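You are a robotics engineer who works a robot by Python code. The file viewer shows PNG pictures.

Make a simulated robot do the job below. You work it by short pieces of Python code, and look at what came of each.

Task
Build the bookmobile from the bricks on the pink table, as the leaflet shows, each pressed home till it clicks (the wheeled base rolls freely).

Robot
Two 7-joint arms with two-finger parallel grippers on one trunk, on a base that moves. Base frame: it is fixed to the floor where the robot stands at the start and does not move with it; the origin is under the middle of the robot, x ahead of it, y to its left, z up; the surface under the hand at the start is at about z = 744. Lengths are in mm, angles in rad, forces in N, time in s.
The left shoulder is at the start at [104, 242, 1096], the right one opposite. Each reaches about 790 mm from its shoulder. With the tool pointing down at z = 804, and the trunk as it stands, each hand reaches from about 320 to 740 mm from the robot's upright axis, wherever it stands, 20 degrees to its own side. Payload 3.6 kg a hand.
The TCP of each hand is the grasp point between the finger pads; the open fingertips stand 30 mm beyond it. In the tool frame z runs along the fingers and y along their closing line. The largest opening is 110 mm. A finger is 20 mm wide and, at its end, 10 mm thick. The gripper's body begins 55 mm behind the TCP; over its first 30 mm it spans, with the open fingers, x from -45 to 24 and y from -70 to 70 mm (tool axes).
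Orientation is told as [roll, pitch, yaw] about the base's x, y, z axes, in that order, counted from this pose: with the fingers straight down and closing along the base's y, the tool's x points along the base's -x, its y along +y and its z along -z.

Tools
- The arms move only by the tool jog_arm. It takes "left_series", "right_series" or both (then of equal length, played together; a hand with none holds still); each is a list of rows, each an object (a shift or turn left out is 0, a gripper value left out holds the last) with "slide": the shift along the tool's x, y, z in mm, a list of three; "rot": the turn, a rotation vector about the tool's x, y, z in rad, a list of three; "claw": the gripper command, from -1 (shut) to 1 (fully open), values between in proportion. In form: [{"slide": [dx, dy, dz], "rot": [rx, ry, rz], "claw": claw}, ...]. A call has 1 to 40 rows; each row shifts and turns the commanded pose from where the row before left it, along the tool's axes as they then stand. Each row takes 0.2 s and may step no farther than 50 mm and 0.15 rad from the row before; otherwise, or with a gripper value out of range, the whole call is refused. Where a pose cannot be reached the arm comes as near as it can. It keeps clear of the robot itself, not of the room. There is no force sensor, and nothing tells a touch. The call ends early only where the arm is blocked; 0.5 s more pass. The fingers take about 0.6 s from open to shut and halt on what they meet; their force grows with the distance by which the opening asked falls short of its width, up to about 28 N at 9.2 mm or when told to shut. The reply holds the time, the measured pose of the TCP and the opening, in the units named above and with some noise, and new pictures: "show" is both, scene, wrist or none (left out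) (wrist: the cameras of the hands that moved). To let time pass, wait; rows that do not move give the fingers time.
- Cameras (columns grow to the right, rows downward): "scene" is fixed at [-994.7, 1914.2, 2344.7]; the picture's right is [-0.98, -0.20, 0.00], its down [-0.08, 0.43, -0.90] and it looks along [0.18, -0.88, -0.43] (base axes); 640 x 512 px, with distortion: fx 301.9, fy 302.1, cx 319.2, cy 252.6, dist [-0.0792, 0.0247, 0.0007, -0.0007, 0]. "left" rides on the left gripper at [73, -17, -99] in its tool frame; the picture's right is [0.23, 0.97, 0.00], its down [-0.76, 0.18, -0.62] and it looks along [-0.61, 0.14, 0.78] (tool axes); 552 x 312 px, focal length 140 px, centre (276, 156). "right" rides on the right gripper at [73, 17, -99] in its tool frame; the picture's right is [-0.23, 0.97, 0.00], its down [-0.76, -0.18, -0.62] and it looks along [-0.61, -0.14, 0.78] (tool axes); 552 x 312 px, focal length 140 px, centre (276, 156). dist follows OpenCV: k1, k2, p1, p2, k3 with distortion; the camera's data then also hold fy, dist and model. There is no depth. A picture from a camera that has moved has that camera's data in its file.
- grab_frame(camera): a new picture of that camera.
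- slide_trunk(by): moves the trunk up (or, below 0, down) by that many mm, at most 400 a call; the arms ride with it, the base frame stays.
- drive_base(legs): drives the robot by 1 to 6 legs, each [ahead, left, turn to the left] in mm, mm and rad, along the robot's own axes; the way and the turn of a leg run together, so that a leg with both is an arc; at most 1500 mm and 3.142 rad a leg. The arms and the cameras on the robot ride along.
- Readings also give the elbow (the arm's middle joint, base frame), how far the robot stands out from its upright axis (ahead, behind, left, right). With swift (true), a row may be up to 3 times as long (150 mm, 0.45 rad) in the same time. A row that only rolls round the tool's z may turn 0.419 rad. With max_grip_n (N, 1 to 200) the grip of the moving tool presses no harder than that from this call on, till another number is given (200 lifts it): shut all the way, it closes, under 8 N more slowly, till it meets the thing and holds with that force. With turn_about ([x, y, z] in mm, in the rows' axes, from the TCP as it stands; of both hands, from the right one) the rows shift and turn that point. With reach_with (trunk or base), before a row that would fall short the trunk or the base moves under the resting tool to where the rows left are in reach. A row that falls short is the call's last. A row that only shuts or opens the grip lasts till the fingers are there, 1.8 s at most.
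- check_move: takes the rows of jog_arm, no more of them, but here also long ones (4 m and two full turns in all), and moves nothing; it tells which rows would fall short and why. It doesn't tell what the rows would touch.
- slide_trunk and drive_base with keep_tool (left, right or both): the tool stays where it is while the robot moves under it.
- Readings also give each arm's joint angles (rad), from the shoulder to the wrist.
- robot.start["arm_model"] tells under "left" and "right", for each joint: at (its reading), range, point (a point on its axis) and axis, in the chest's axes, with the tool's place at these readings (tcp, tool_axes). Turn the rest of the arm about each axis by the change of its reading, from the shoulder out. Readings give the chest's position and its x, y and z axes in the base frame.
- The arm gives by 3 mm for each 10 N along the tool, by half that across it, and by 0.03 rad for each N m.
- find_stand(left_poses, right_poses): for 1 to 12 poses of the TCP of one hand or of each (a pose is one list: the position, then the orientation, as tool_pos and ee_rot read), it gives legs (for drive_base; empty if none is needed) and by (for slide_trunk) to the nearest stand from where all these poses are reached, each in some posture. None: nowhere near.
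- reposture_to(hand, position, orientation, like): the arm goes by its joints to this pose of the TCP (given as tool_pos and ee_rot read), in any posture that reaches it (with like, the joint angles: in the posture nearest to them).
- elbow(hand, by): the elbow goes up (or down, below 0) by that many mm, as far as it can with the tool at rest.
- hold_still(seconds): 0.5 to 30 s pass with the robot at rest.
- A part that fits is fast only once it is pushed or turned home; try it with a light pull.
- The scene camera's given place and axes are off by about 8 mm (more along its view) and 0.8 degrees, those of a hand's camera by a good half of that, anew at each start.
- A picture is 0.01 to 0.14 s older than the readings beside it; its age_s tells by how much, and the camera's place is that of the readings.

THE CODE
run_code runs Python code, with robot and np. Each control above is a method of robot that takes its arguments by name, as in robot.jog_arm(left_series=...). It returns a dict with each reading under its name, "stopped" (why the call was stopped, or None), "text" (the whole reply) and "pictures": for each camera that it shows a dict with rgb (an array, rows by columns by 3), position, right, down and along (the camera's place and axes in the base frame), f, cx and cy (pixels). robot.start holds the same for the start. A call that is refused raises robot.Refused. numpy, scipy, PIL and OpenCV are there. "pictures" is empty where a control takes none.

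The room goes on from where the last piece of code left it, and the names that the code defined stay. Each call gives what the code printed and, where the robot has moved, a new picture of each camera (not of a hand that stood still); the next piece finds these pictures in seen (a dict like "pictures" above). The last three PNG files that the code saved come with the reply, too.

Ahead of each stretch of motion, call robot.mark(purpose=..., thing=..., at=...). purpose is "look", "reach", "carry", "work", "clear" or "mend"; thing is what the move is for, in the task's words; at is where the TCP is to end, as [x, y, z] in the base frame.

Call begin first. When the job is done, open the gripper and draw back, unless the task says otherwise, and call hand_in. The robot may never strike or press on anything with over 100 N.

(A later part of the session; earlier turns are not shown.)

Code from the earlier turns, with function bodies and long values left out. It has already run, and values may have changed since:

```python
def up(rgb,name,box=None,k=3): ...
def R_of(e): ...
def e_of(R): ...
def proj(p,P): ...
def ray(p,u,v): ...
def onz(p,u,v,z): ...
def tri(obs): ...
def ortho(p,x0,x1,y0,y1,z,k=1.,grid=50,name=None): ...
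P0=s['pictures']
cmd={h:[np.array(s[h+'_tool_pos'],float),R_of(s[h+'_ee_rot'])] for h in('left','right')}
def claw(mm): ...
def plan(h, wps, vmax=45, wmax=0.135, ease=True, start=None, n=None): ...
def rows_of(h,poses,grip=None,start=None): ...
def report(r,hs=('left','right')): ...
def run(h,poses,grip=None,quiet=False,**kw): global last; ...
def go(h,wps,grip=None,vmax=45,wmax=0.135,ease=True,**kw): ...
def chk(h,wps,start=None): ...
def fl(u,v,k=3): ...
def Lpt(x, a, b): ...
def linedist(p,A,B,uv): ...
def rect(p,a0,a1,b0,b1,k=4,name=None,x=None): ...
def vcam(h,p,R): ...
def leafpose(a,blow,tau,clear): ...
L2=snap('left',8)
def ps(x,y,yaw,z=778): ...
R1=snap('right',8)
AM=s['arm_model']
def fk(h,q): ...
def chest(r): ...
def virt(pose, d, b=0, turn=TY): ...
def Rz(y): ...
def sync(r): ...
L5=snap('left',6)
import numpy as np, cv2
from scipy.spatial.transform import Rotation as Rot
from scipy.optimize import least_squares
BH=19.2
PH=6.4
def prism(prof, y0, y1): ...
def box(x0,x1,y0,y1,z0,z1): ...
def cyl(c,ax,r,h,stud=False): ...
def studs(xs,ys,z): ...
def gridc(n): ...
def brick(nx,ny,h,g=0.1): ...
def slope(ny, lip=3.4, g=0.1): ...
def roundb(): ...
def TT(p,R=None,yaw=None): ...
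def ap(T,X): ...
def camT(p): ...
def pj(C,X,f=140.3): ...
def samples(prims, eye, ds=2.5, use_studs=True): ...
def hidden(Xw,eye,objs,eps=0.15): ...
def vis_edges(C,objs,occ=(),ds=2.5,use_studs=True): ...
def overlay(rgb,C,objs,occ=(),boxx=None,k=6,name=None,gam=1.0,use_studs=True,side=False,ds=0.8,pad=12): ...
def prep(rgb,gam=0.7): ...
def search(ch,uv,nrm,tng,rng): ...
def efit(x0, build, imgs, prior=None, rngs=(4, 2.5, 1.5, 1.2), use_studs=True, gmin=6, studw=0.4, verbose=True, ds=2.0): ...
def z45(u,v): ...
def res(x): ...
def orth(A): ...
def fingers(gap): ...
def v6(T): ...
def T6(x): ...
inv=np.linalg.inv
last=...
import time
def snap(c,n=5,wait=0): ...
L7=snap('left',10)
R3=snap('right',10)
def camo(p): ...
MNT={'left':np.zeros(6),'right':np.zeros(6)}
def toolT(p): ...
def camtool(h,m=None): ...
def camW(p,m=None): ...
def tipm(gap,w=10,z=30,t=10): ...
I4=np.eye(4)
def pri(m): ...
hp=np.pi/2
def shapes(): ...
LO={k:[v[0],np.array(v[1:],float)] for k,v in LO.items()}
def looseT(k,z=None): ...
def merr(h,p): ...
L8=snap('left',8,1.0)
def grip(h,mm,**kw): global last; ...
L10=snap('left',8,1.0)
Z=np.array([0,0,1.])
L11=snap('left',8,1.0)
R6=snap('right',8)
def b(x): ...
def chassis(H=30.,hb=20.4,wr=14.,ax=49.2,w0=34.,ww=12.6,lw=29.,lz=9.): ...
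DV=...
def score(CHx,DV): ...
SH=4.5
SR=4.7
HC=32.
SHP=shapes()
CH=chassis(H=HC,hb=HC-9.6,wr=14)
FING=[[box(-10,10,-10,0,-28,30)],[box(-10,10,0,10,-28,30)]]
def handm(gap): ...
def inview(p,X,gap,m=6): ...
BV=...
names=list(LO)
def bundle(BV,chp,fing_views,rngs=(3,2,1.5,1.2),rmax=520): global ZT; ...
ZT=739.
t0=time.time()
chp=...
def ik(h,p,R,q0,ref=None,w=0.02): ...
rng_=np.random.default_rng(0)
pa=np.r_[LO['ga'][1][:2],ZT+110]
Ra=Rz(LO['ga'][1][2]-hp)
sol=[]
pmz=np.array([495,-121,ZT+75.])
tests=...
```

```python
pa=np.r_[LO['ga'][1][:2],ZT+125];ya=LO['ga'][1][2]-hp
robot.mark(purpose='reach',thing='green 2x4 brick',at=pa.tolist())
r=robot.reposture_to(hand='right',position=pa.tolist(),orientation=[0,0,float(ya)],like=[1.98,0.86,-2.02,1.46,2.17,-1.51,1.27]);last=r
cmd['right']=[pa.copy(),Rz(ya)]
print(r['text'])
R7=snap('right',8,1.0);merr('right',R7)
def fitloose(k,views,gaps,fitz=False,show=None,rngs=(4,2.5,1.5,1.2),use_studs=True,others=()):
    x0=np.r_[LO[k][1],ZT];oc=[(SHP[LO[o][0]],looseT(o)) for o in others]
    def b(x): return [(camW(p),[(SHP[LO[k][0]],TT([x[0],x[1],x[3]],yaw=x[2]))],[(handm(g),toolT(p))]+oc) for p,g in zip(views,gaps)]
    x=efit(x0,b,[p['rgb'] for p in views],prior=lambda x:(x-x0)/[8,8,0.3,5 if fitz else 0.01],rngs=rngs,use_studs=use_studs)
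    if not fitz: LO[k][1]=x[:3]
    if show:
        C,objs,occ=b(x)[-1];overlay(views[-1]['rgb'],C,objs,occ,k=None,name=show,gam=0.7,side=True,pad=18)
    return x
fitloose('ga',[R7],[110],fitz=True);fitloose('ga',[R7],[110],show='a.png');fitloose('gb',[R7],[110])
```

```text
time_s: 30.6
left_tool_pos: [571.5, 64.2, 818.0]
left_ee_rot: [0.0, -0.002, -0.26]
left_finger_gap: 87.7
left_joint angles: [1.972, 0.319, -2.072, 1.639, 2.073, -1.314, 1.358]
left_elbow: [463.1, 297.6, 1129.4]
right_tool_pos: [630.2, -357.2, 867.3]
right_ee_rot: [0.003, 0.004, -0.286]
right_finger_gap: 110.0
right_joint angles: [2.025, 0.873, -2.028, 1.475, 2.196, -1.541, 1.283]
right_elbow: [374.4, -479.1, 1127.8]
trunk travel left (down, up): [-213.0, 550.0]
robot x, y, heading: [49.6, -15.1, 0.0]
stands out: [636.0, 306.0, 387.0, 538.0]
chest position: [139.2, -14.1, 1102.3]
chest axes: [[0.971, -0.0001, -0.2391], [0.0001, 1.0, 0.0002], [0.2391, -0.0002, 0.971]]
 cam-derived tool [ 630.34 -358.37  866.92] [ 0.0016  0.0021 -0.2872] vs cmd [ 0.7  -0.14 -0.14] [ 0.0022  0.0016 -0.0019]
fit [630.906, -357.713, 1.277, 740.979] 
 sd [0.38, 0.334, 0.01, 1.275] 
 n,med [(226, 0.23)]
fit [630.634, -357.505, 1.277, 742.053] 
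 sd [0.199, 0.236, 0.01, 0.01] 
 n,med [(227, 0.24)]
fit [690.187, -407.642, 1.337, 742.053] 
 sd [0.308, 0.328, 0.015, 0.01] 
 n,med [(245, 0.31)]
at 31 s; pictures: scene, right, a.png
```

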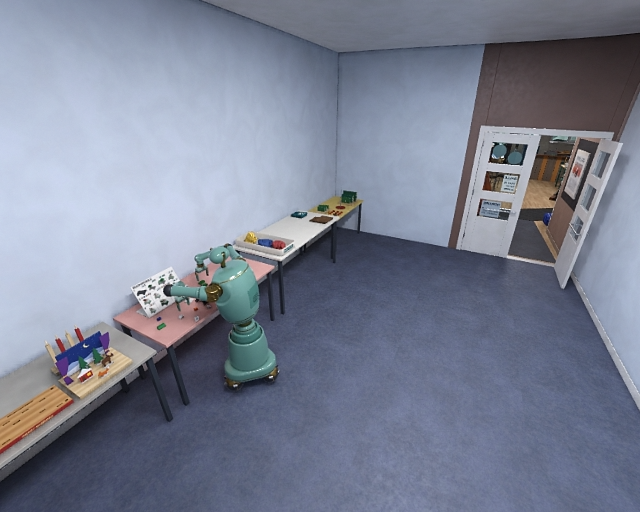

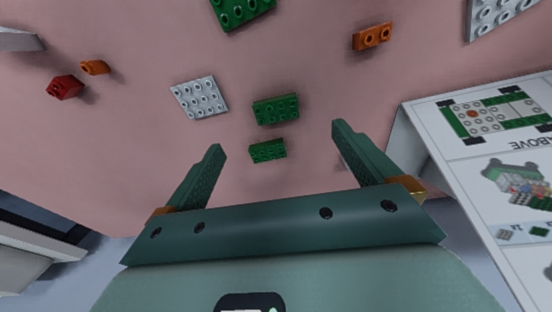

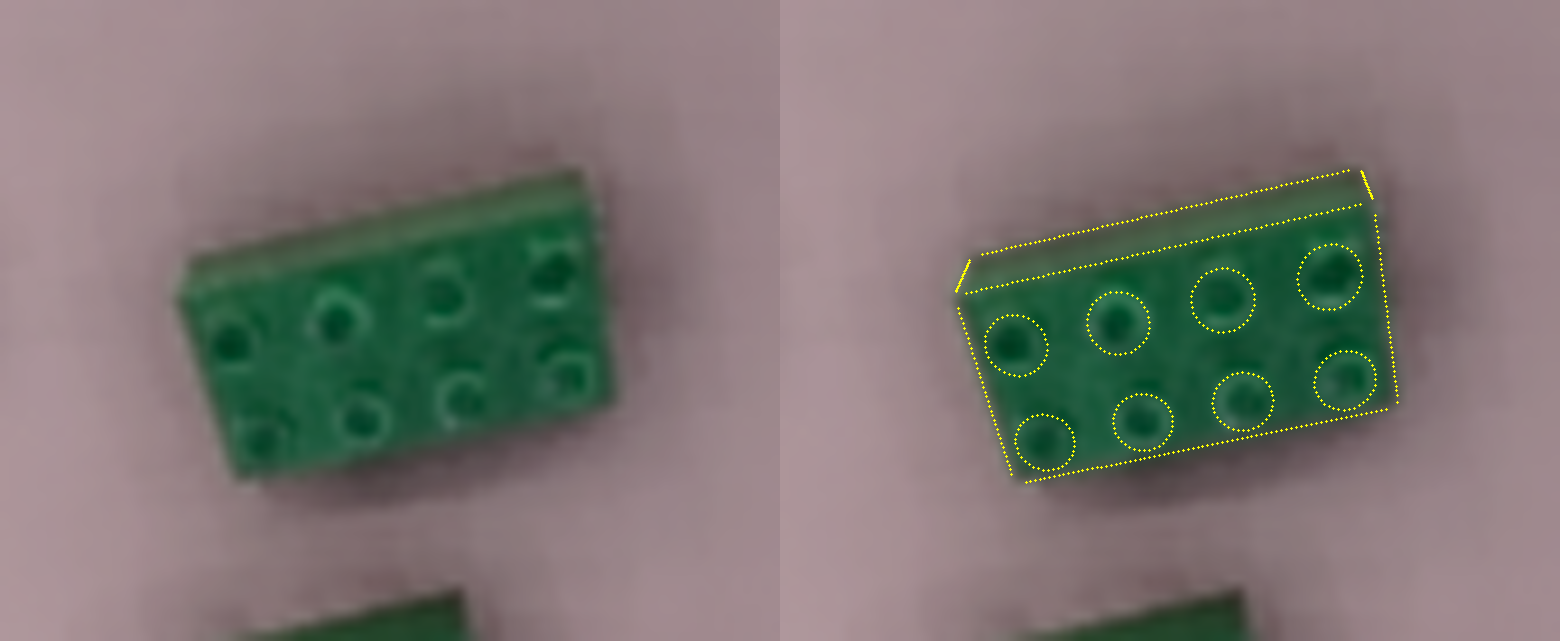

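```python
def wrap(a): return (a+np.pi)%(2*np.pi)-np.pi
def inhand(h,shape,p,gap,G0,prior_sd=(2,0.7,0.7,0.01,0.03,0.015),show=None,use_studs=True,rngs=(2.5,1.5,1.2),occ=()):
    # G: brick pose in the tool frame; corrections in the tool frame about the brick's middle
    c=ap(G0,[0,0,8.]);HM=handm(gap)
    for q in HM: q['grow']=0.8
    def Gx(x): return TT(c+x[:3])@T6(np.r_[0,0,0,x[3:]])@TT(-c)@G0
    def b(x): return [(camtool(h),[(SHP[shape],Gx(x))],[(HM,I4)]+list(occ))]
    x=efit(np.zeros(6),b,[p['rgb']],prior=lambda x:x/np.array(prior_sd),rngs=rngs,use_studs=use_studs)
    if show: C,objs,oc=b(x)[0];overlay(p['rgb'],C,objs,oc,k=None,name=show,gam=0.7,side=True,pad=18)
    return Gx(x)
pg=np.r_[LO['ga'][1][:2],ZT+37.5]-[0.5,0,0];Rg=Rz(LO['ga'][1][2]-hp)
robot.mark(purpose='reach',thing='green 2x4 brick',at=pg.tolist())
r=go('right',[(pg,Rg)],grip=80,vmax=28)
Ra_=snap('right',8,1.0);merr('right',Ra_)
fitloose('ga',[Ra_],[80],fitz=True);fitloose('ga',[Ra_],[80],show='a.png')
r=grip('right',0)
Rb_=snap('right',8,0.8);merr('right',Rb_)
G0=inv(toolT(Rb_))@looseT('ga');print(v6(G0))
G=inhand('right','b42',Rb_,r['right_finger_gap'],G0,show='b.png');print(G)
```

```text
right [630.7, -358.1, 778.7] [0.007, 0.002, -0.294] gap 80.1 err [ 0.6 -0.6 -0.9] [ 0.007 -0.    -0.001]
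 cam-derived tool [ 631.52 -358.42  779.33] [ 0.0051 -0.0016 -0.2946] vs cmd [ 1.38 -0.92 -0.22] [ 0.0044 -0.003  -0.0011]
fit [632.25, -356.93, 1.279, 743.006] 
 sd [0.259, 0.258, 0.006, 0.547] 
 n,med [(214, 0.26)]
fit [632.602, -357.374, 1.277, 742.053] 
 sd [0.127, 0.224, 0.007, 0.01] 
 n,med [(219, 0.3)]
right [631.1, -357.5, 779.9] [-0.001, -0.001, -0.293] gap 62.6 err [1.  0.  0.3] [-0.001 -0.001  0.   ]
 cam-derived tool [ 631.79 -357.19  780.57] [-0.0028 -0.003  -0.2927] vs cmd [1.66 0.31 1.01] [-0.0035 -0.0021  0.0007]
[-0.7144  0.1676 38.5149 -2.2202 -2.2224  0.0064]
fit [-0.652, -0.475, -0.186, 0.002, 0.02, -0.011] 
 sd [0.301, 0.342, 0.544, 0.009, 0.012, 0.007] 
 n,med [(195, 0.3)]
[[ 0.0105  0.9997 -0.0229 -1.2078]
 [ 0.9999 -0.0105 -0.0006 -0.325 ]
 [-0.0009 -0.0229 -0.9997 38.3273]
 [ 0.      0.      0.      1.    ]]
at 33 s; pictures: scene, right, a.png, b.png
```

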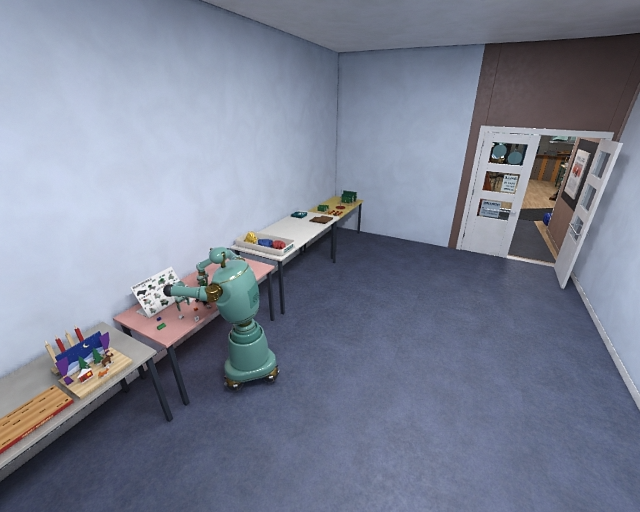

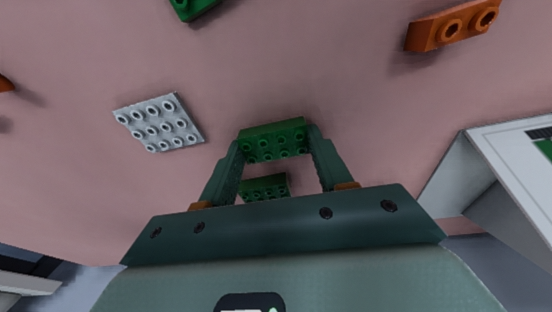

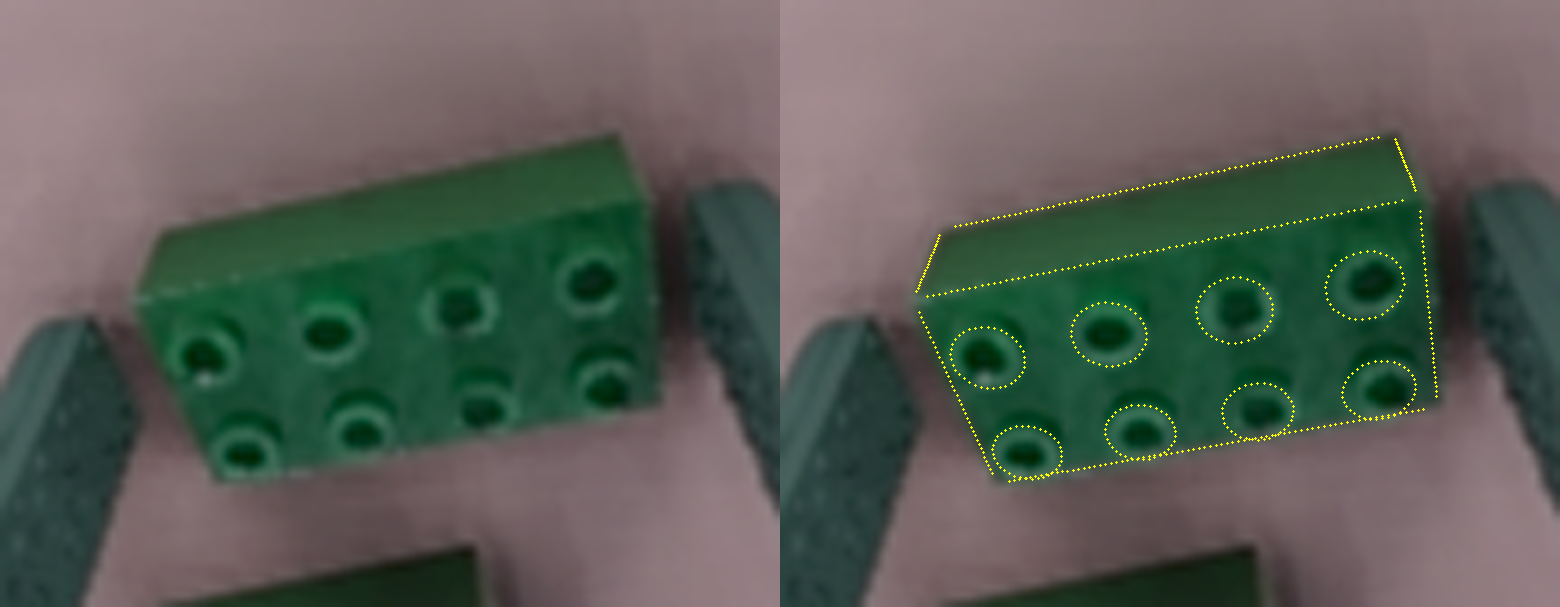

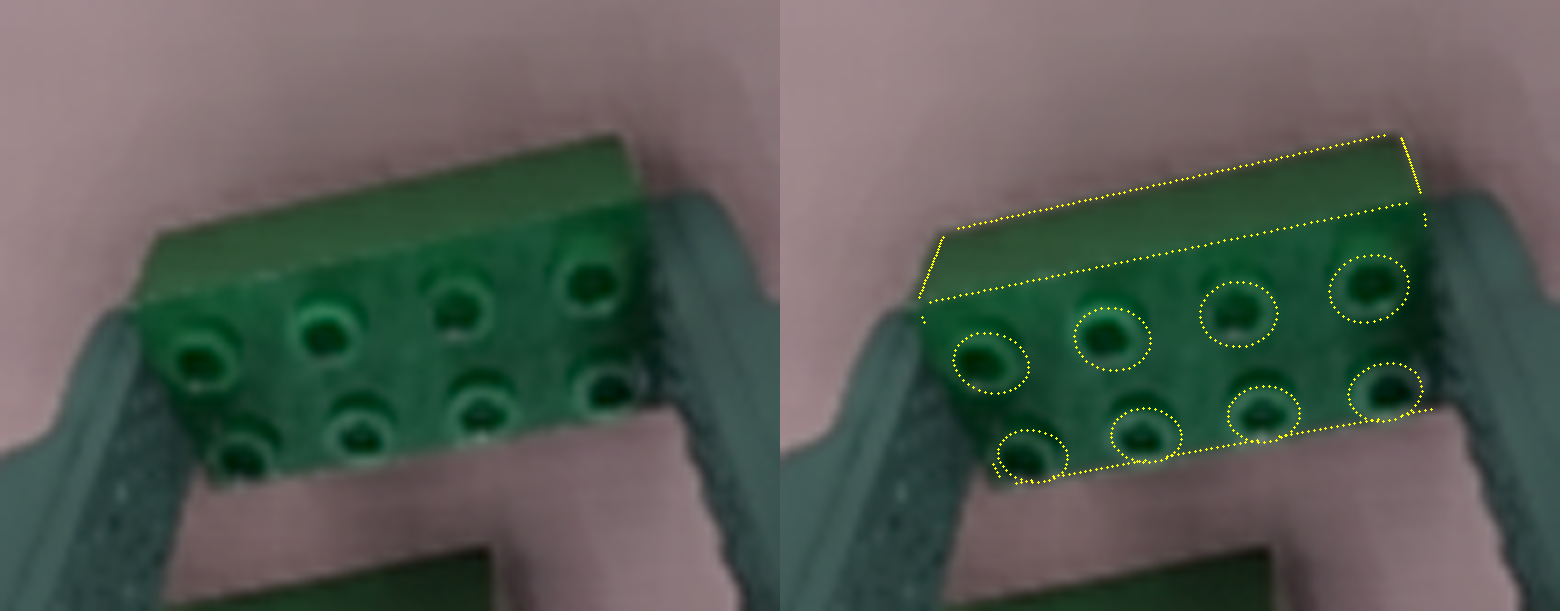

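```python
def studs(xs,ys,z):
    out=[]
    for x in xs:
        for y in ys:
            q=cyl([x,y,z],[0,0,1],SR,SH,True);q['hole']=HR;out.append(q)
    return out
HR=2.9
_samples=samples
def samples(prims,eye,ds=2.5,use_studs=True):
    X,D,I,S=_samples(prims,eye,ds,use_studs)
    if use_studs:
        n=10;th=np.arange(n)*2*np.pi/n;Xs=[X];Ds=[D];Is=[I];Ss=[S]
        for k,q in enumerate(prims):
            if q.get('hole') and not q.get('noedge'):
                N=np.outer(np.cos(th),q['a'])+np.outer(np.sin(th),q['b'])
                Xs.append(q['c']+q['hole']*N+q['h']*q['ax']);Ds.append(np.cross(q['ax'],N));Is.append(np.full(n,k));Ss.append(np.full(n,2))
        X,D,I,S=np.vstack(Xs),np.vstack(Ds),np.concatenate(Is),np.concatenate(Ss)
    return X,D,I,S
SHP=shapes();CH=chassis(H=HC,hb=HC-9.6,wr=14)
ob=lambda ks:[(SHP[LO[k][0]],looseT(k)) for k in ks]
overlay(L11['rgb'],camW(L11),ob(['ga','gb','or2','w44']),boxx=(0,125,200,210),k=8,name='a.png',gam=0.7,ds=1.5)
overlay(L10['rgb'],camW(L10),ob(['g44','w34','blue2']),boxx=(0,95,200,205),k=8,name='b.png',gam=0.7,ds=1.5)
overlay(Ra_['rgb'],camW(Ra_),ob(['or2','w34','ga']),boxx=(100,0,510,175),k=4,name='c.png',gam=0.7,ds=1.5);
```

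```text
at 33 s; pictures: a.png, b.png, c.png
```

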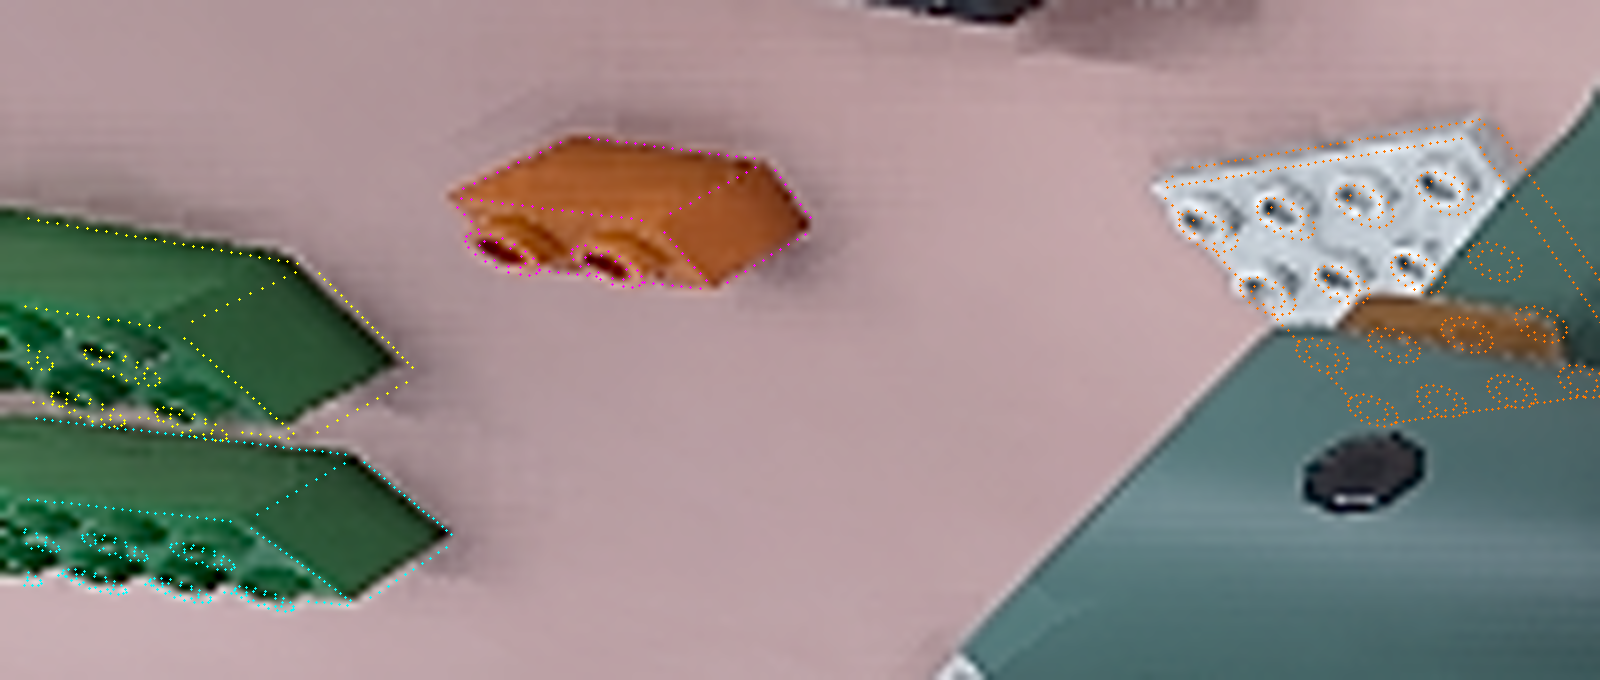

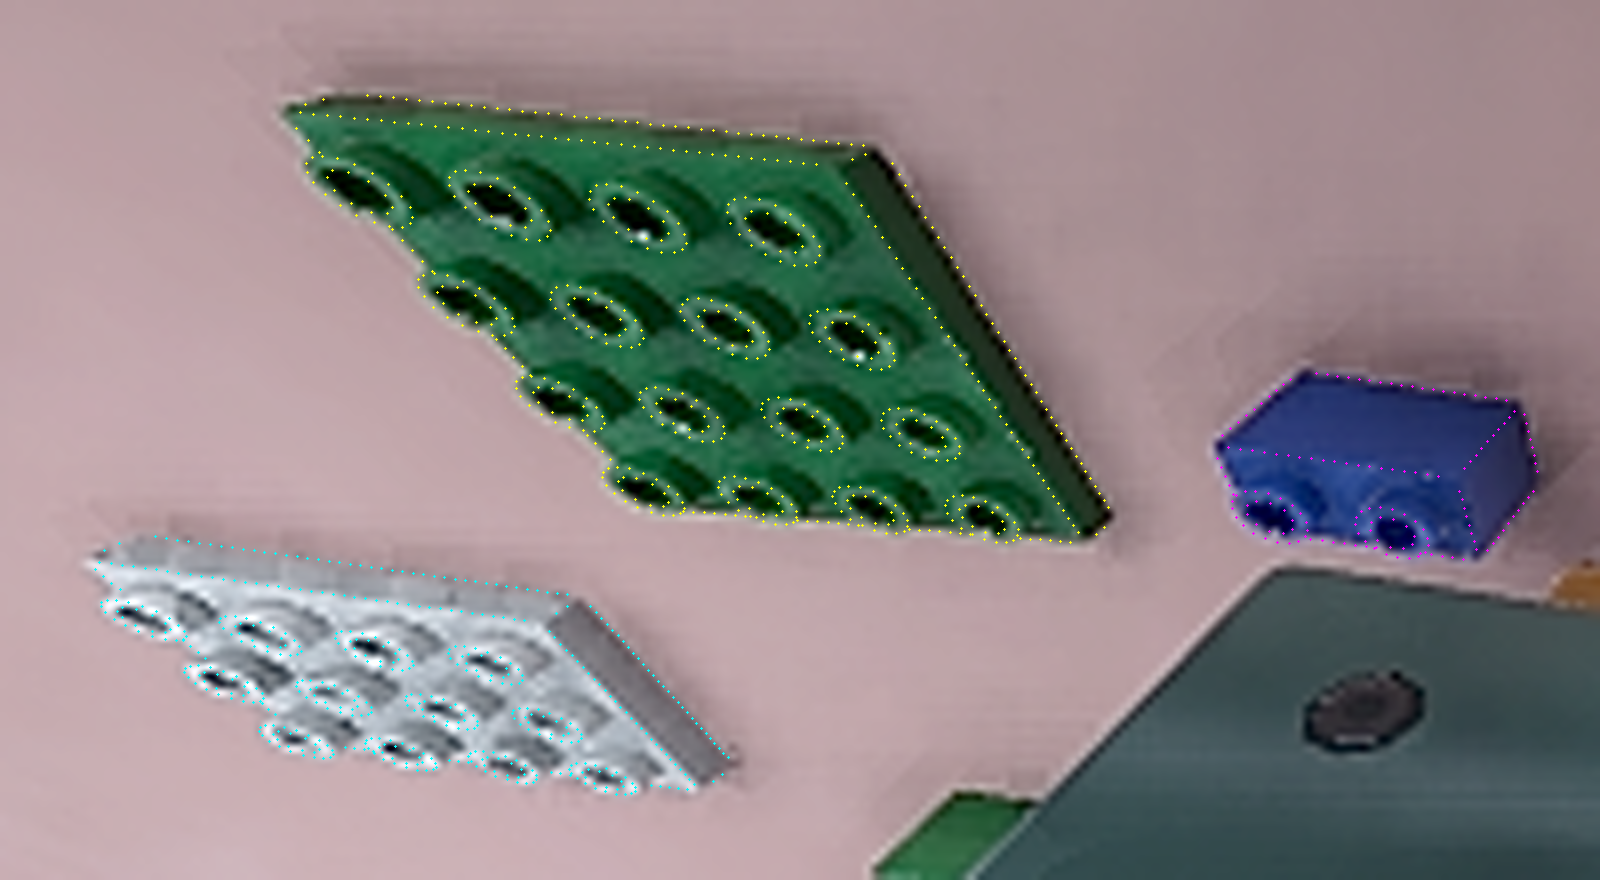

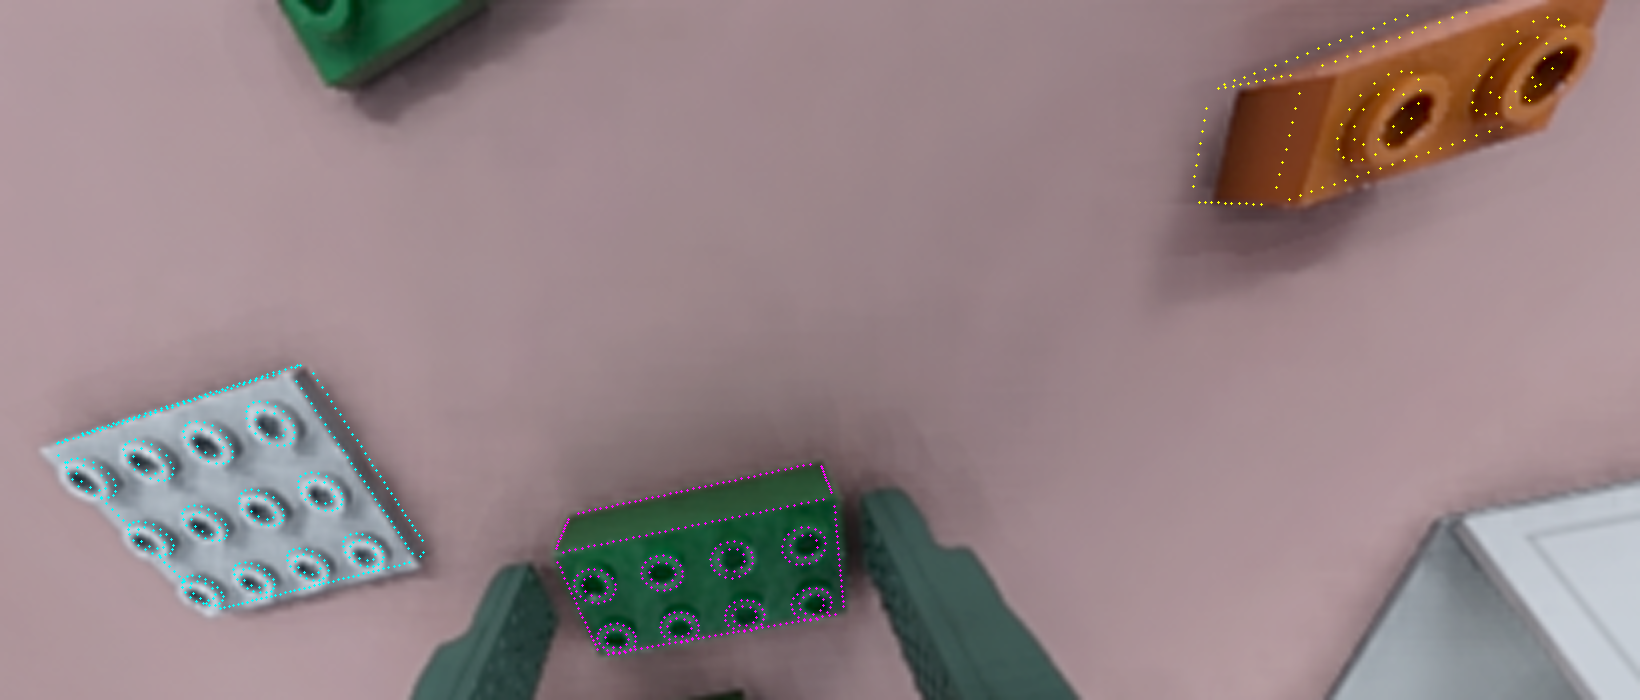

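```python
LO['ga'][1][:2]=[631.3,-357.2]
BV=[(P0['left'],110,0,.3,[]),(L5,110,0,1.,[]),(L7,110,0,.3,[]),(L8,85.8,0,.3,[]),(L10,62.9,1,.3,[]),(L11,87.7,2,.3,[]),
    (P0['right'],110,0,.3,['blue1']),(R6,110,2,.3,['gs','blue1','ws1','or1']),(R7,110,None,.3,['win2']),(Ra_,80.1,None,.3,['win2'])]
MNT['right'][2]+=2
t0=time.time()
chp=bundle(BV,chp,[(L2,110),(L5,110),(L8,85.8),(L11,87.7),(R1,110),(R7,110),(Ra_,80.1)],rngs=(4,2.5,1.5,1.2),rmax=480)
print(time.time()-t0)
overlay(Ra_['rgb'],camW(Ra_),ob(['or2','w34','ga']),boxx=(100,0,510,175),k=4,name='c.png',gam=0.7,ds=1.5);
```

```text
mounts [-2.094  -0.1112 -0.6786  0.0041  0.0086 -0.0008] [-0.0345  1.1816  8.7283  0.0058  0.0066 -0.0101] ZT 742.059814607808 finger [1.0394 1.0621]
chassis [[ 681.9401  101.8885   -1.8782]
 [ 495.5195 -120.4616   -0.2579]
 [ 494.8812 -121.7589   -0.2538]]
view corr
 [[ 0.0063 -0.0249 -0.0051  0.     -0.      0.    ]
 [-0.4978 -0.2315  0.0578 -0.0001 -0.0002 -0.0001]
 [ 0.1544 -0.0346 -0.0405  0.      0.0001  0.0001]
 [ 0.1007 -0.1427 -0.3155  0.      0.      0.    ]
 [-0.1184 -0.0274  0.2246  0.0001 -0.      0.0001]
 [-0.209   0.0609  0.1485 -0.0001 -0.     -0.0002]
 [-0.0181  0.0233 -0.014  -0.     -0.      0.    ]
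 [ 0.1131 -0.1182 -0.0053  0.0002  0.0002 -0.    ]
 [-0.3079  0.1391 -0.0496 -0.0001 -0.0002 -0.0001]
 [ 0.3766 -0.2494  0.0493  0.      0.0001  0.0001]]
62.1681809425354
at 33 s; pictures: c.png
```

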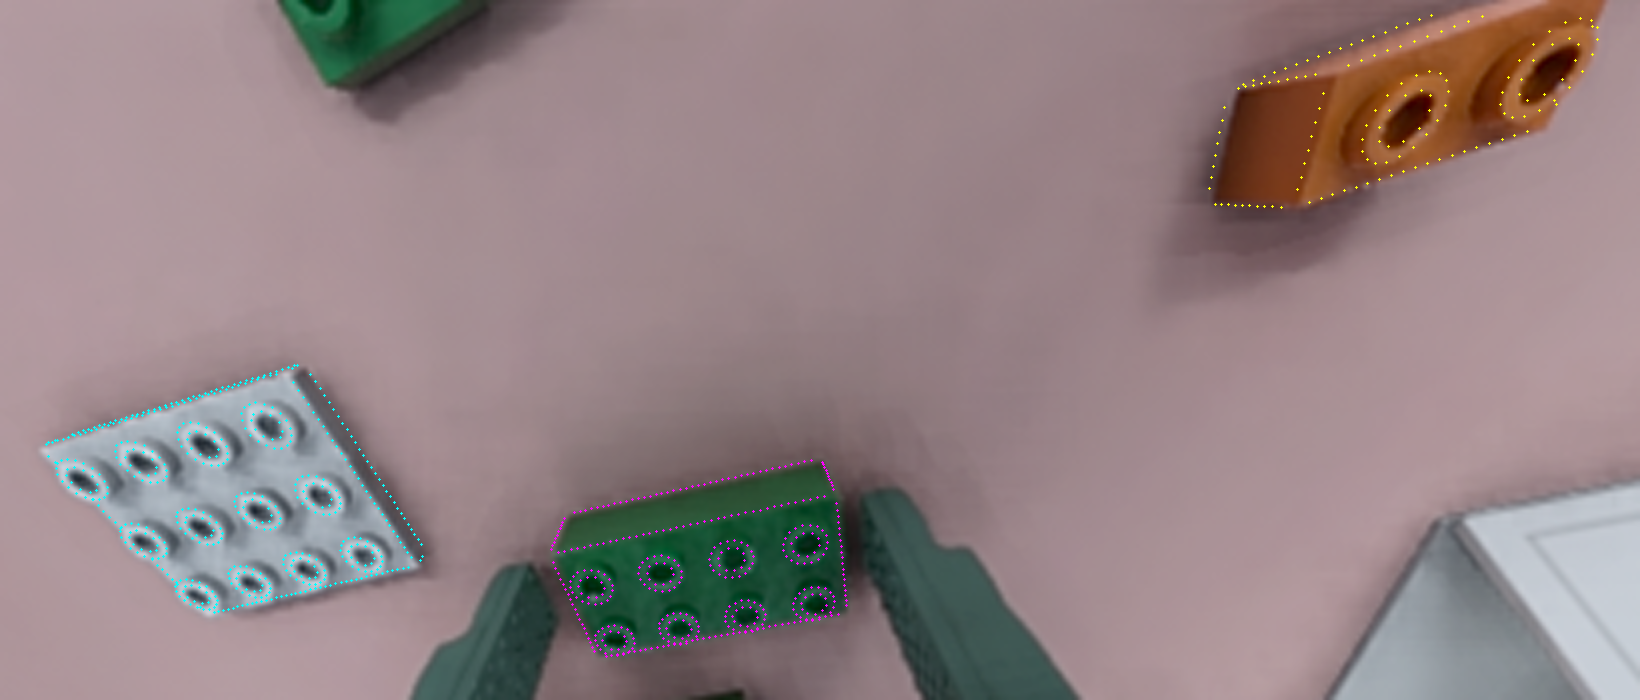

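```python
M=np.array([494.9,-121.6,ZT,-0.256])
def MT(M): return TT(M[:3],yaw=M[3])
def Lc(u0,u1,v0,v1,z,yaw=0): return TT([(u0+u1)*8-64,(v0+v1)*8-32,z],yaw=yaw)
Z1=HC;Z2=HC+BH;Z3=Z2+BH;Z4=Z3+PH;Z5=Z4+BH;Z6=Z5+PH;ZW=Z2+2*BH
PLACED=[]  # (name, shape, local T)
def xform(prims,T):
    out=[];R=T[:3,:3];t=T[:3,3]
    for q in prims:
        q=dict(q);N=q['eq'][:,:3]@R.T;q['eq']=np.c_[N,q['eq'][:,3]-N@t]
        if q['t']=='poly': q['V']=ap(T,q['V'])
        else: q['c']=ap(T,q['c']);q['ax']=R@q['ax'];q['a']=R@q['a'];q['b']=R@q['b']
        out.append(q)
    return out
def modelprims(extra=()):
    parts=[CH]+[xform(SHP[sh],T) for n,sh,T in list(PLACED)+list(extra)]
    allp=[q for P in parts for q in P];bodies=[q for q in allp if not q.get('stud')]
    out=[]
    for q in allp:
        if q.get('stud'):
            c=q['c']+[0,0,2.]
            if any((b['eq'][:,:3]@c+b['eq'][:,3]<0).all() for b in bodies): continue
        out.append(q)
    return out
MP=modelprims()
def toolfor(L,G,dz=0): return MT(M)@TT([0,0,dz])@L@inv(G)
def PR(T): return (T[:3,3].copy(),T[:3,:3].copy())
x=fitloose('ga',[Ra_],[80]);G0=inv(toolT(Rb_))@looseT('ga')
G=inhand('right','b42',Rb_,62.6,G0,prior_sd=(2,0.7,0.3,0.005,0.005,0.01));print(G)
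LA=Lc(0,4,2,4,Z1)
Th=toolfor(LA,G,9.0);print(Th[:3,3],e_of(Th[:3,:3]))
Th[:3,:3]=Rz(e_of(Th[:3,:3])[2])
ph,Rh=PR(Th);p0=cmd['right'][0]
wp=[(p0+30*Z,cmd['right'][1]),(np.r_[p0[:2]*0.88+ph[:2]*0.12,ph[2]+22],Rz(-0.15)),(np.r_[p0[:2]*0.1+ph[:2]*0.9,ph[2]+22],Rz(1.2)),(ph+10*Z,Rh),(ph,Rh)]
chk('right',wp)
robot.mark(purpose='carry',thing='green 2x4 brick',at=ph.tolist())
r=go('right',wp,vmax=35,wmax=0.14)
Rc=snap('right',8,1.2);Lc_=snap('left',8);merr('right',Rc)
def rel(h,shape,G,own,oth,gap,ogap,show=True,rngs=(3,2,1.5,1.2),gsd=(1,0.5,0.3,0.005,0.01,0.01),M0=None,zsd=0.4):
    M0=M if M0 is None else M0
    c=ap(G,[0,0,8.]);To=toolT(own);HM=handm(gap)
    for q in HM: q['grow']=0.8
    Gx=lambda x: TT(c+x[:3])@T6(np.r_[0,0,0,x[3:6]])@TT(-c)@G
    Co=camW(own);views=[own]+([oth] if oth is not None else [])
    if oth is not None: Ct=camW(oth);OM=[(handm(ogap),toolT(oth))]
    cm=M0[:3]+[0,0,50]
    def b(x):
        objs=[(MP,MT(M0+x[6:10])),(SHP[shape],To@Gx(x))];out=[(Co,objs,[(HM,To)])]
        if oth is not None: out.append((TT(cm)@T6(x[10:16])@TT(-cm)@Ct,objs,[(HM,To)]+OM))
        return out
    sd=np.r_[gsd,5,5,zsd,0.05,2,2,1.,0.004,0.004,0.006]
    x=efit(np.zeros(16),b,[p['rgb'] for p in views],prior=lambda x:x/sd,rngs=rngs,studw=0.6)
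    if show:
        for (C,objs,oc),p,nm in zip(b(x),views,('a.png','b.png')): overlay(p['rgb'],C,objs,oc,k=None,name=nm,gam=0.6,side=True,pad=8,ds=1.2)
    return M0+x[6:10],Gx(x)
def offs(L,own,M,G):
    D=inv(MT(M)@L)@toolT(own)@G;v=v6(D);print('brick vs seat: xyz',v[:3].round(2),'rot',v[3:].round(4));return v
M1,G1=rel('right','b42',G,Rc,Lc_,62.6,87.7);offs(LA,Rc,M1,G1)
M2,G2=rel('right','b42',G,Rc,None,62.6,87.7,show=False);offs(LA,Rc,M2,G2)
```

```text
fit [631.551, -356.276, 1.284, 742.06] 
 sd [0.116, 0.167, 0.006, 0.01] 
 n,med [(292, 0.35)]
fit [-0.693, -1.25, 0.016, 0.001, 0.001, -0.007] 
 sd [0.18, 0.236, 0.275, 0.005, 0.005, 0.006] 
 n,med [(268, 0.32)]
[[ 0.0129  0.9999 -0.0038 -0.0763]
 [ 0.9999 -0.0129 -0.0018 -0.3418]
 [-0.0019 -0.0038 -1.     38.5182]
 [ 0.      0.      0.      1.    ]]
[468.4508 -97.9128 821.5768] [-0.0018 -0.0038 -1.8397]
right hand would fall short: row 34, 35, 36, 37 (row 34: joint 3, 7 at its end (1 is at the shoulder); short by 2.0 mm and 0.14 rad; another posture of the arm reaches the last pose; with reach_with the robot looks for a place from which the rows are in reach)
right [469.5, -101.6, 835.4] [-0.002, 0.002, -1.44] gap 62.6 err [ 1.  -3.7 13.8] [0.002 0.002 0.4  ]
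 cam-derived tool [ 472.54 -101.54  835.47] [-0.0013  0.0007 -1.4412] vs cmd [ 4.09 -3.62 13.9 ] [0.0008 0.0013 0.3985]
fit [0.564, -0.136, -0.148, -0.0, 0.007, -0.003, 1.93, 1.079, -0.635, 0.001, 0.879, 1.459, -1.548, -0.001, -0.0, -0.002] 
 sd [0.167, 0.148, 0.231, 0.004, 0.006, 0.005, 0.127, 0.128, 0.203, 0.002, 0.137, 0.323, 0.3, 0.002, 0.002, 0.003] 
 n,med [(443, 0.3), (278, 0.26), (616, 0.23), (35, 0.19)]
brick vs seat: xyz [ 3.01 -3.42 23.68] rot [0.0119 0.0016 0.4   ]
fit [0.538, 0.072, -0.056, -0.0, 0.005, -0.002, 1.814, 1.089, -0.531, 0.001, 0.0, 0.0, 0.0, 0.0, 0.0, 0.0] 
 sd [0.174, 0.167, 0.255, 0.005, 0.007, 0.005, 0.146, 0.135, 0.251, 0.002, 2.0, 2.0, 1.0, 0.004, 0.004, 0.006] 
 n,med [(445, 0.32), (281, 0.25)]
brick vs seat: xyz [ 3.34 -3.36 23.48] rot [0.0097 0.0009 0.3991]
at 40 s; pictures: scene, right, a.png, b.png
```

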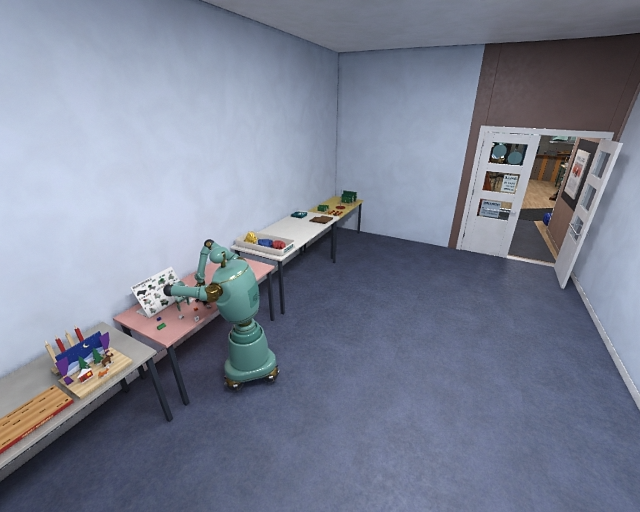

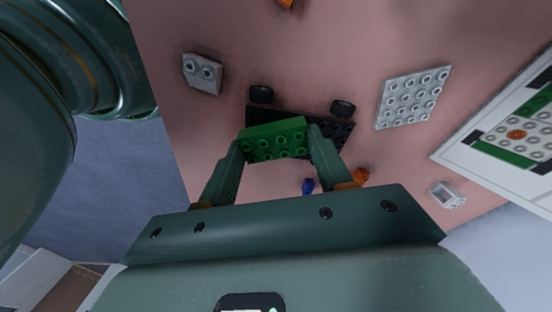

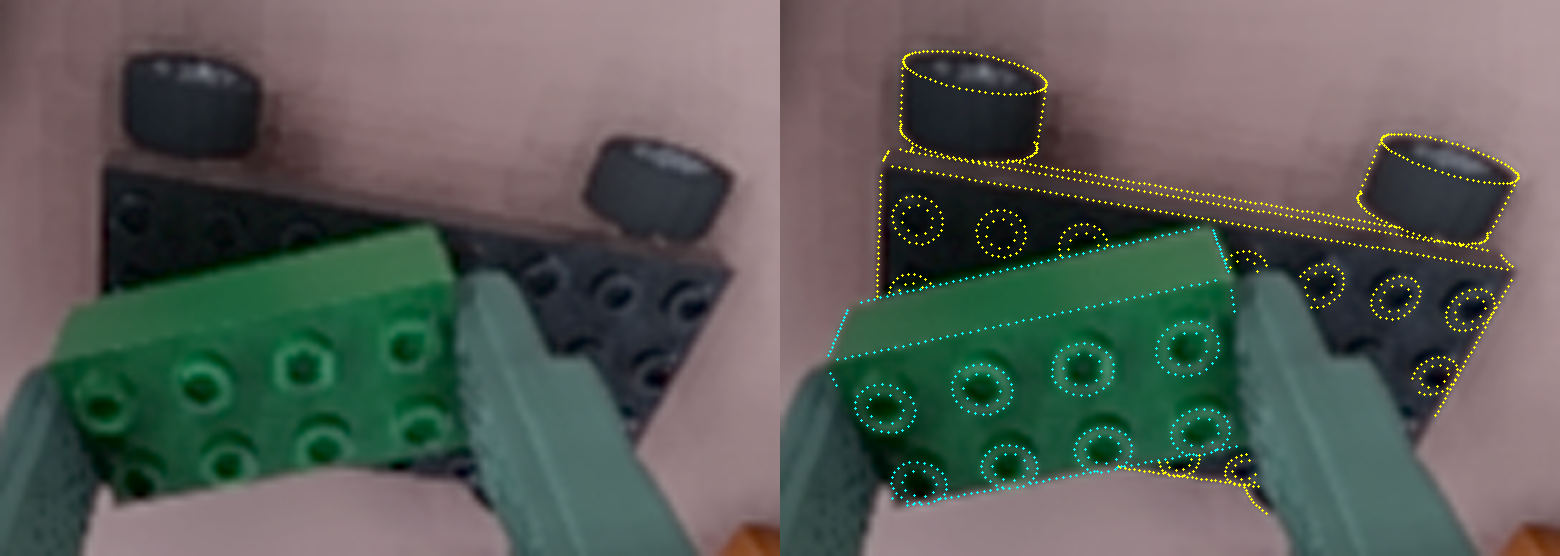

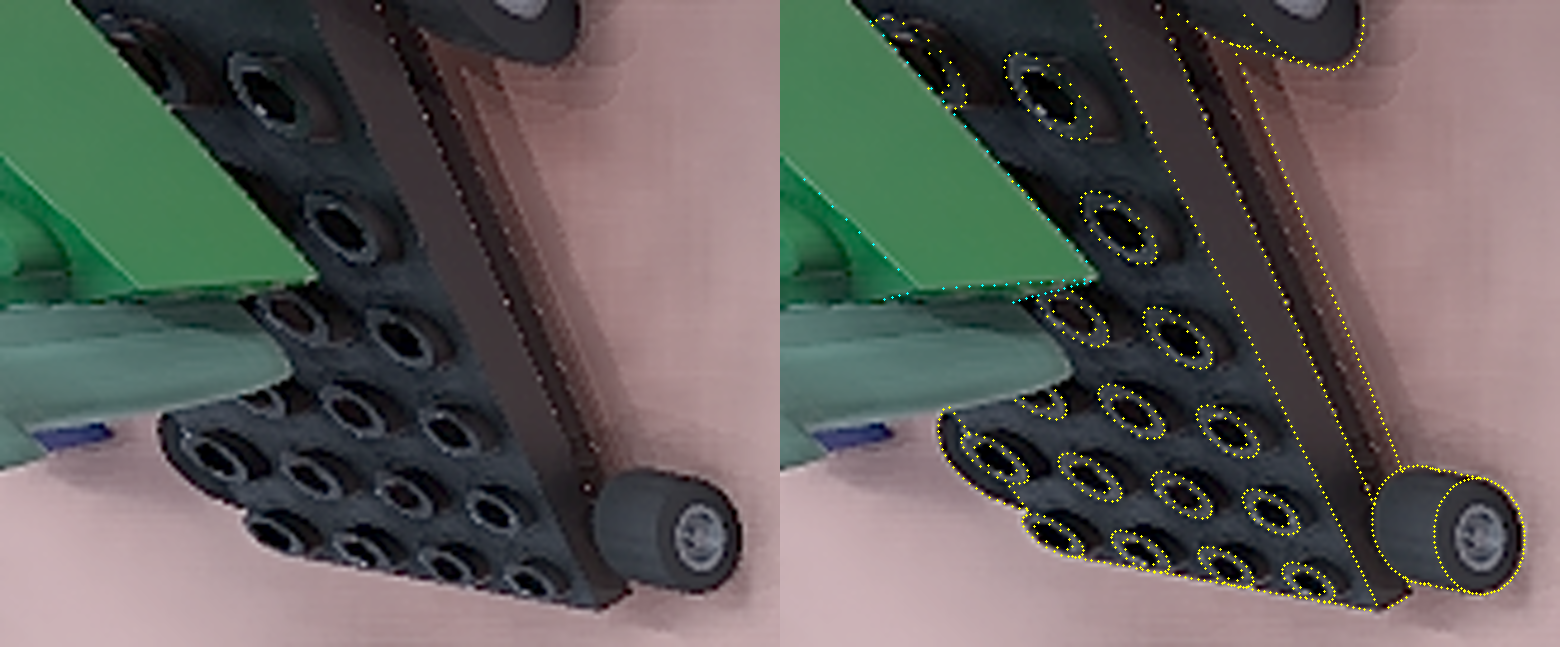

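```python
print(r['text'])
def chk(h,wps,**kw):
    t=robot.check_move(**{h+'_series':rows_of(h,plan(h,wps,**kw))})['text']
    if 'every row is in reach' not in t: print(t);return False
    return True
def go(h,wps,grip=None,vmax=45,wmax=0.135,ease=True,**kw):
    assert chk(h,wps,vmax=vmax,wmax=wmax,ease=ease),'not in reach'
    return run(h,plan(h,wps,vmax,wmax,ease),grip,**kw)
M=M1.copy();G=G1.copy()
LA=Lc(0,4,2,4,Z1,np.pi)
Th=toolfor(LA,G,9.0);print(Th[:3,3],e_of(Th[:3,:3]))
cmd['right']=PR(toolT(Rc));cmd['right']=list(cmd['right'])
ph=Th[:3,3];Rh=Rz(e_of(Th[:3,:3])[2])
print(chk('right',[(cmd['right'][0]+3*Z,Rz(0)),(ph+10*Z,Rh),(ph,Rh)]))
```

```text
time_s: 39.9
left_tool_pos: [572.8, 61.5, 819.2]
left_ee_rot: [0.0, -0.002, -0.26]
left_finger_gap: 87.7
left_joint angles: [1.967, 0.316, -2.077, 1.632, 2.072, -1.307, 1.353]
left_elbow: [459.0, 299.3, 1128.7]
right_tool_pos: [469.5, -101.6, 835.4]
right_ee_rot: [-0.002, 0.002, -1.44]
right_finger_gap: 62.6
right_joint angles: [2.454, 0.037, -2.562, 2.068, 2.169, -0.613, 3.016]
right_elbow: [422.4, -250.6, 1265.7]
right hand out of reach, approached as far as the arm can: row 33 (row 33: joint 3, 7 at its end (1 is at the shoulder); short by 2.0 mm and 0.14 rad)
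right joints allow a turn about the tool's z of: [0.0, -6.283]
trunk travel left (down, up): [-213.0, 550.0]
robot x, y, heading: [49.6, -15.2, 0.0]
stands out: [571.0, 306.0, 386.0, 308.0]
chest position: [138.2, -14.6, 1104.0]
chest axes: [[0.9717, -0.0002, -0.2364], [0.0002, 1.0, 0.0001], [0.2364, -0.0002, 0.9717]]
[469.3973 -96.7135 820.7967] [-0.0019 -0.0112  1.3004]
True
at 40 s; pictures: scene
```

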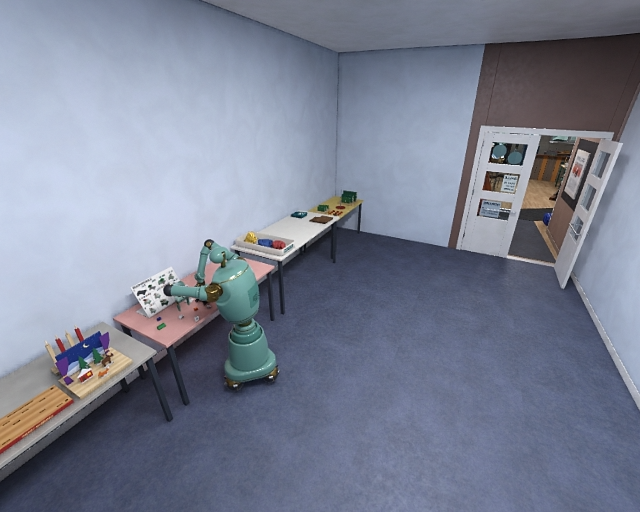

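```python
robot.mark(purpose='mend',thing='green 2x4 brick',at=ph.tolist())
p0=cmd['right'][0].copy();y0=e_of(cmd['right'][1])[2]
ys=y0+np.cumsum([0.15,0.3,0.38,0.38,0.38,0.38,0.25]);poses=[(p0.copy(),Rz(y)) for y in ys]
poses=[(p0.copy(),Rot.from_rotvec([0,0,0]).as_matrix()@cmd['right'][1]@Rot.from_rotvec([0,0,-(y-y0)]).as_matrix()) for y in ys]
poses+=plan('right',[(ph+3*Z,Rh)],start=poses[-1],wmax=0.12,ease=False)
t=robot.check_move(right_series=rows_of('right',poses))['text'];print(t);assert 'every row' in t
r=run('right',poses)
Rc=snap('right',8,1.2);Lc_=snap('left',8);merr('right',Rc);print(r['right_joint angles'])
```

```text
every row is in reach
right [467.6, -94.5, 823.7] [0.001, 0.002, 1.301] gap 62.6 err [-1.8  2.2 -0.1] [-0.002  0.001  0.001]
 cam-derived tool [469.56 -95.59 823.62] [0.003  0.0004 1.3022] vs cmd [ 0.17  1.13 -0.18] [0.0004 0.003  0.0018]
[1.991, 0.401, -2.073, 2.056, 1.895, -1.314, 0.686]
at 43 s; pictures: scene, right
```

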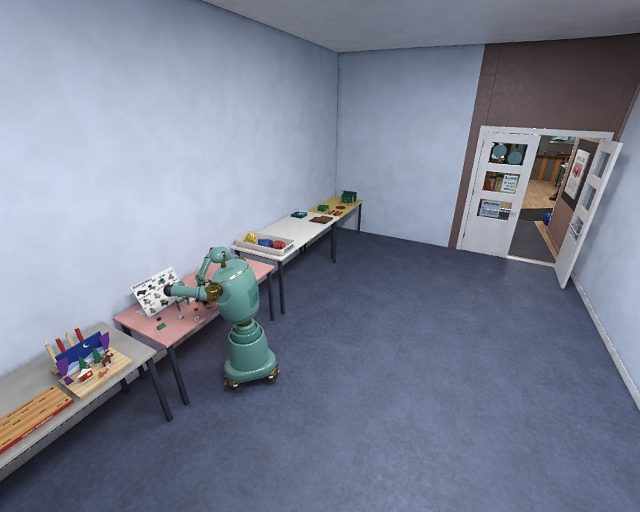

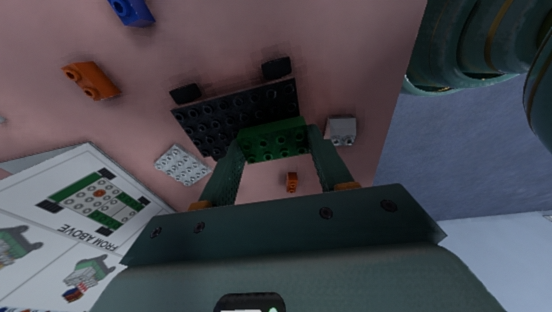

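```python
M1,G1=rel('right','b42',G,Rc,Lc_,62.6,87.7);offs(LA,Rc,M1,G1)
M2,G2=rel('right','b42',G,Rc,None,62.6,87.7,show=False);offs(LA,Rc,M2,G2)
print(M1,M2)
```

```text
fit [0.036, -0.146, 0.135, 0.001, 0.003, -0.0, 2.133, 1.115, 0.258, 0.002, 2.933, 2.691, -1.083, -0.0, -0.001, 0.002] 
 sd [0.164, 0.148, 0.211, 0.005, 0.007, 0.005, 0.108, 0.064, 0.172, 0.001, 0.132, 0.356, 0.335, 0.002, 0.002, 0.002] 
 n,med [(726, 0.27), (256, 0.24), (581, 0.24), (26, 0.49)]
brick vs seat: xyz [ 1.92  0.93 11.43] rot [ 0.0142 -0.004   0.0001]
fit [0.061, -0.018, 0.106, 0.001, 0.003, -0.001, 2.21, 1.128, 0.153, 0.001, 0.0, 0.0, 0.0, 0.0, 0.0, 0.0] 
 sd [0.191, 0.188, 0.259, 0.005, 0.008, 0.006, 0.117, 0.065, 0.186, 0.001, 2.0, 2.0, 1.0, 0.004, 0.004, 0.006] 
 n,med [(726, 0.26), (255, 0.26)]
brick vs seat: xyz [ 2.13  0.99 11.57] rot [ 0.0143 -0.0044  0.0012]
[ 498.9631 -119.4055  741.6825   -0.253 ] [ 499.0402 -119.3927  741.5776   -0.2534]
at 43 s; pictures: a.png, b.png
```

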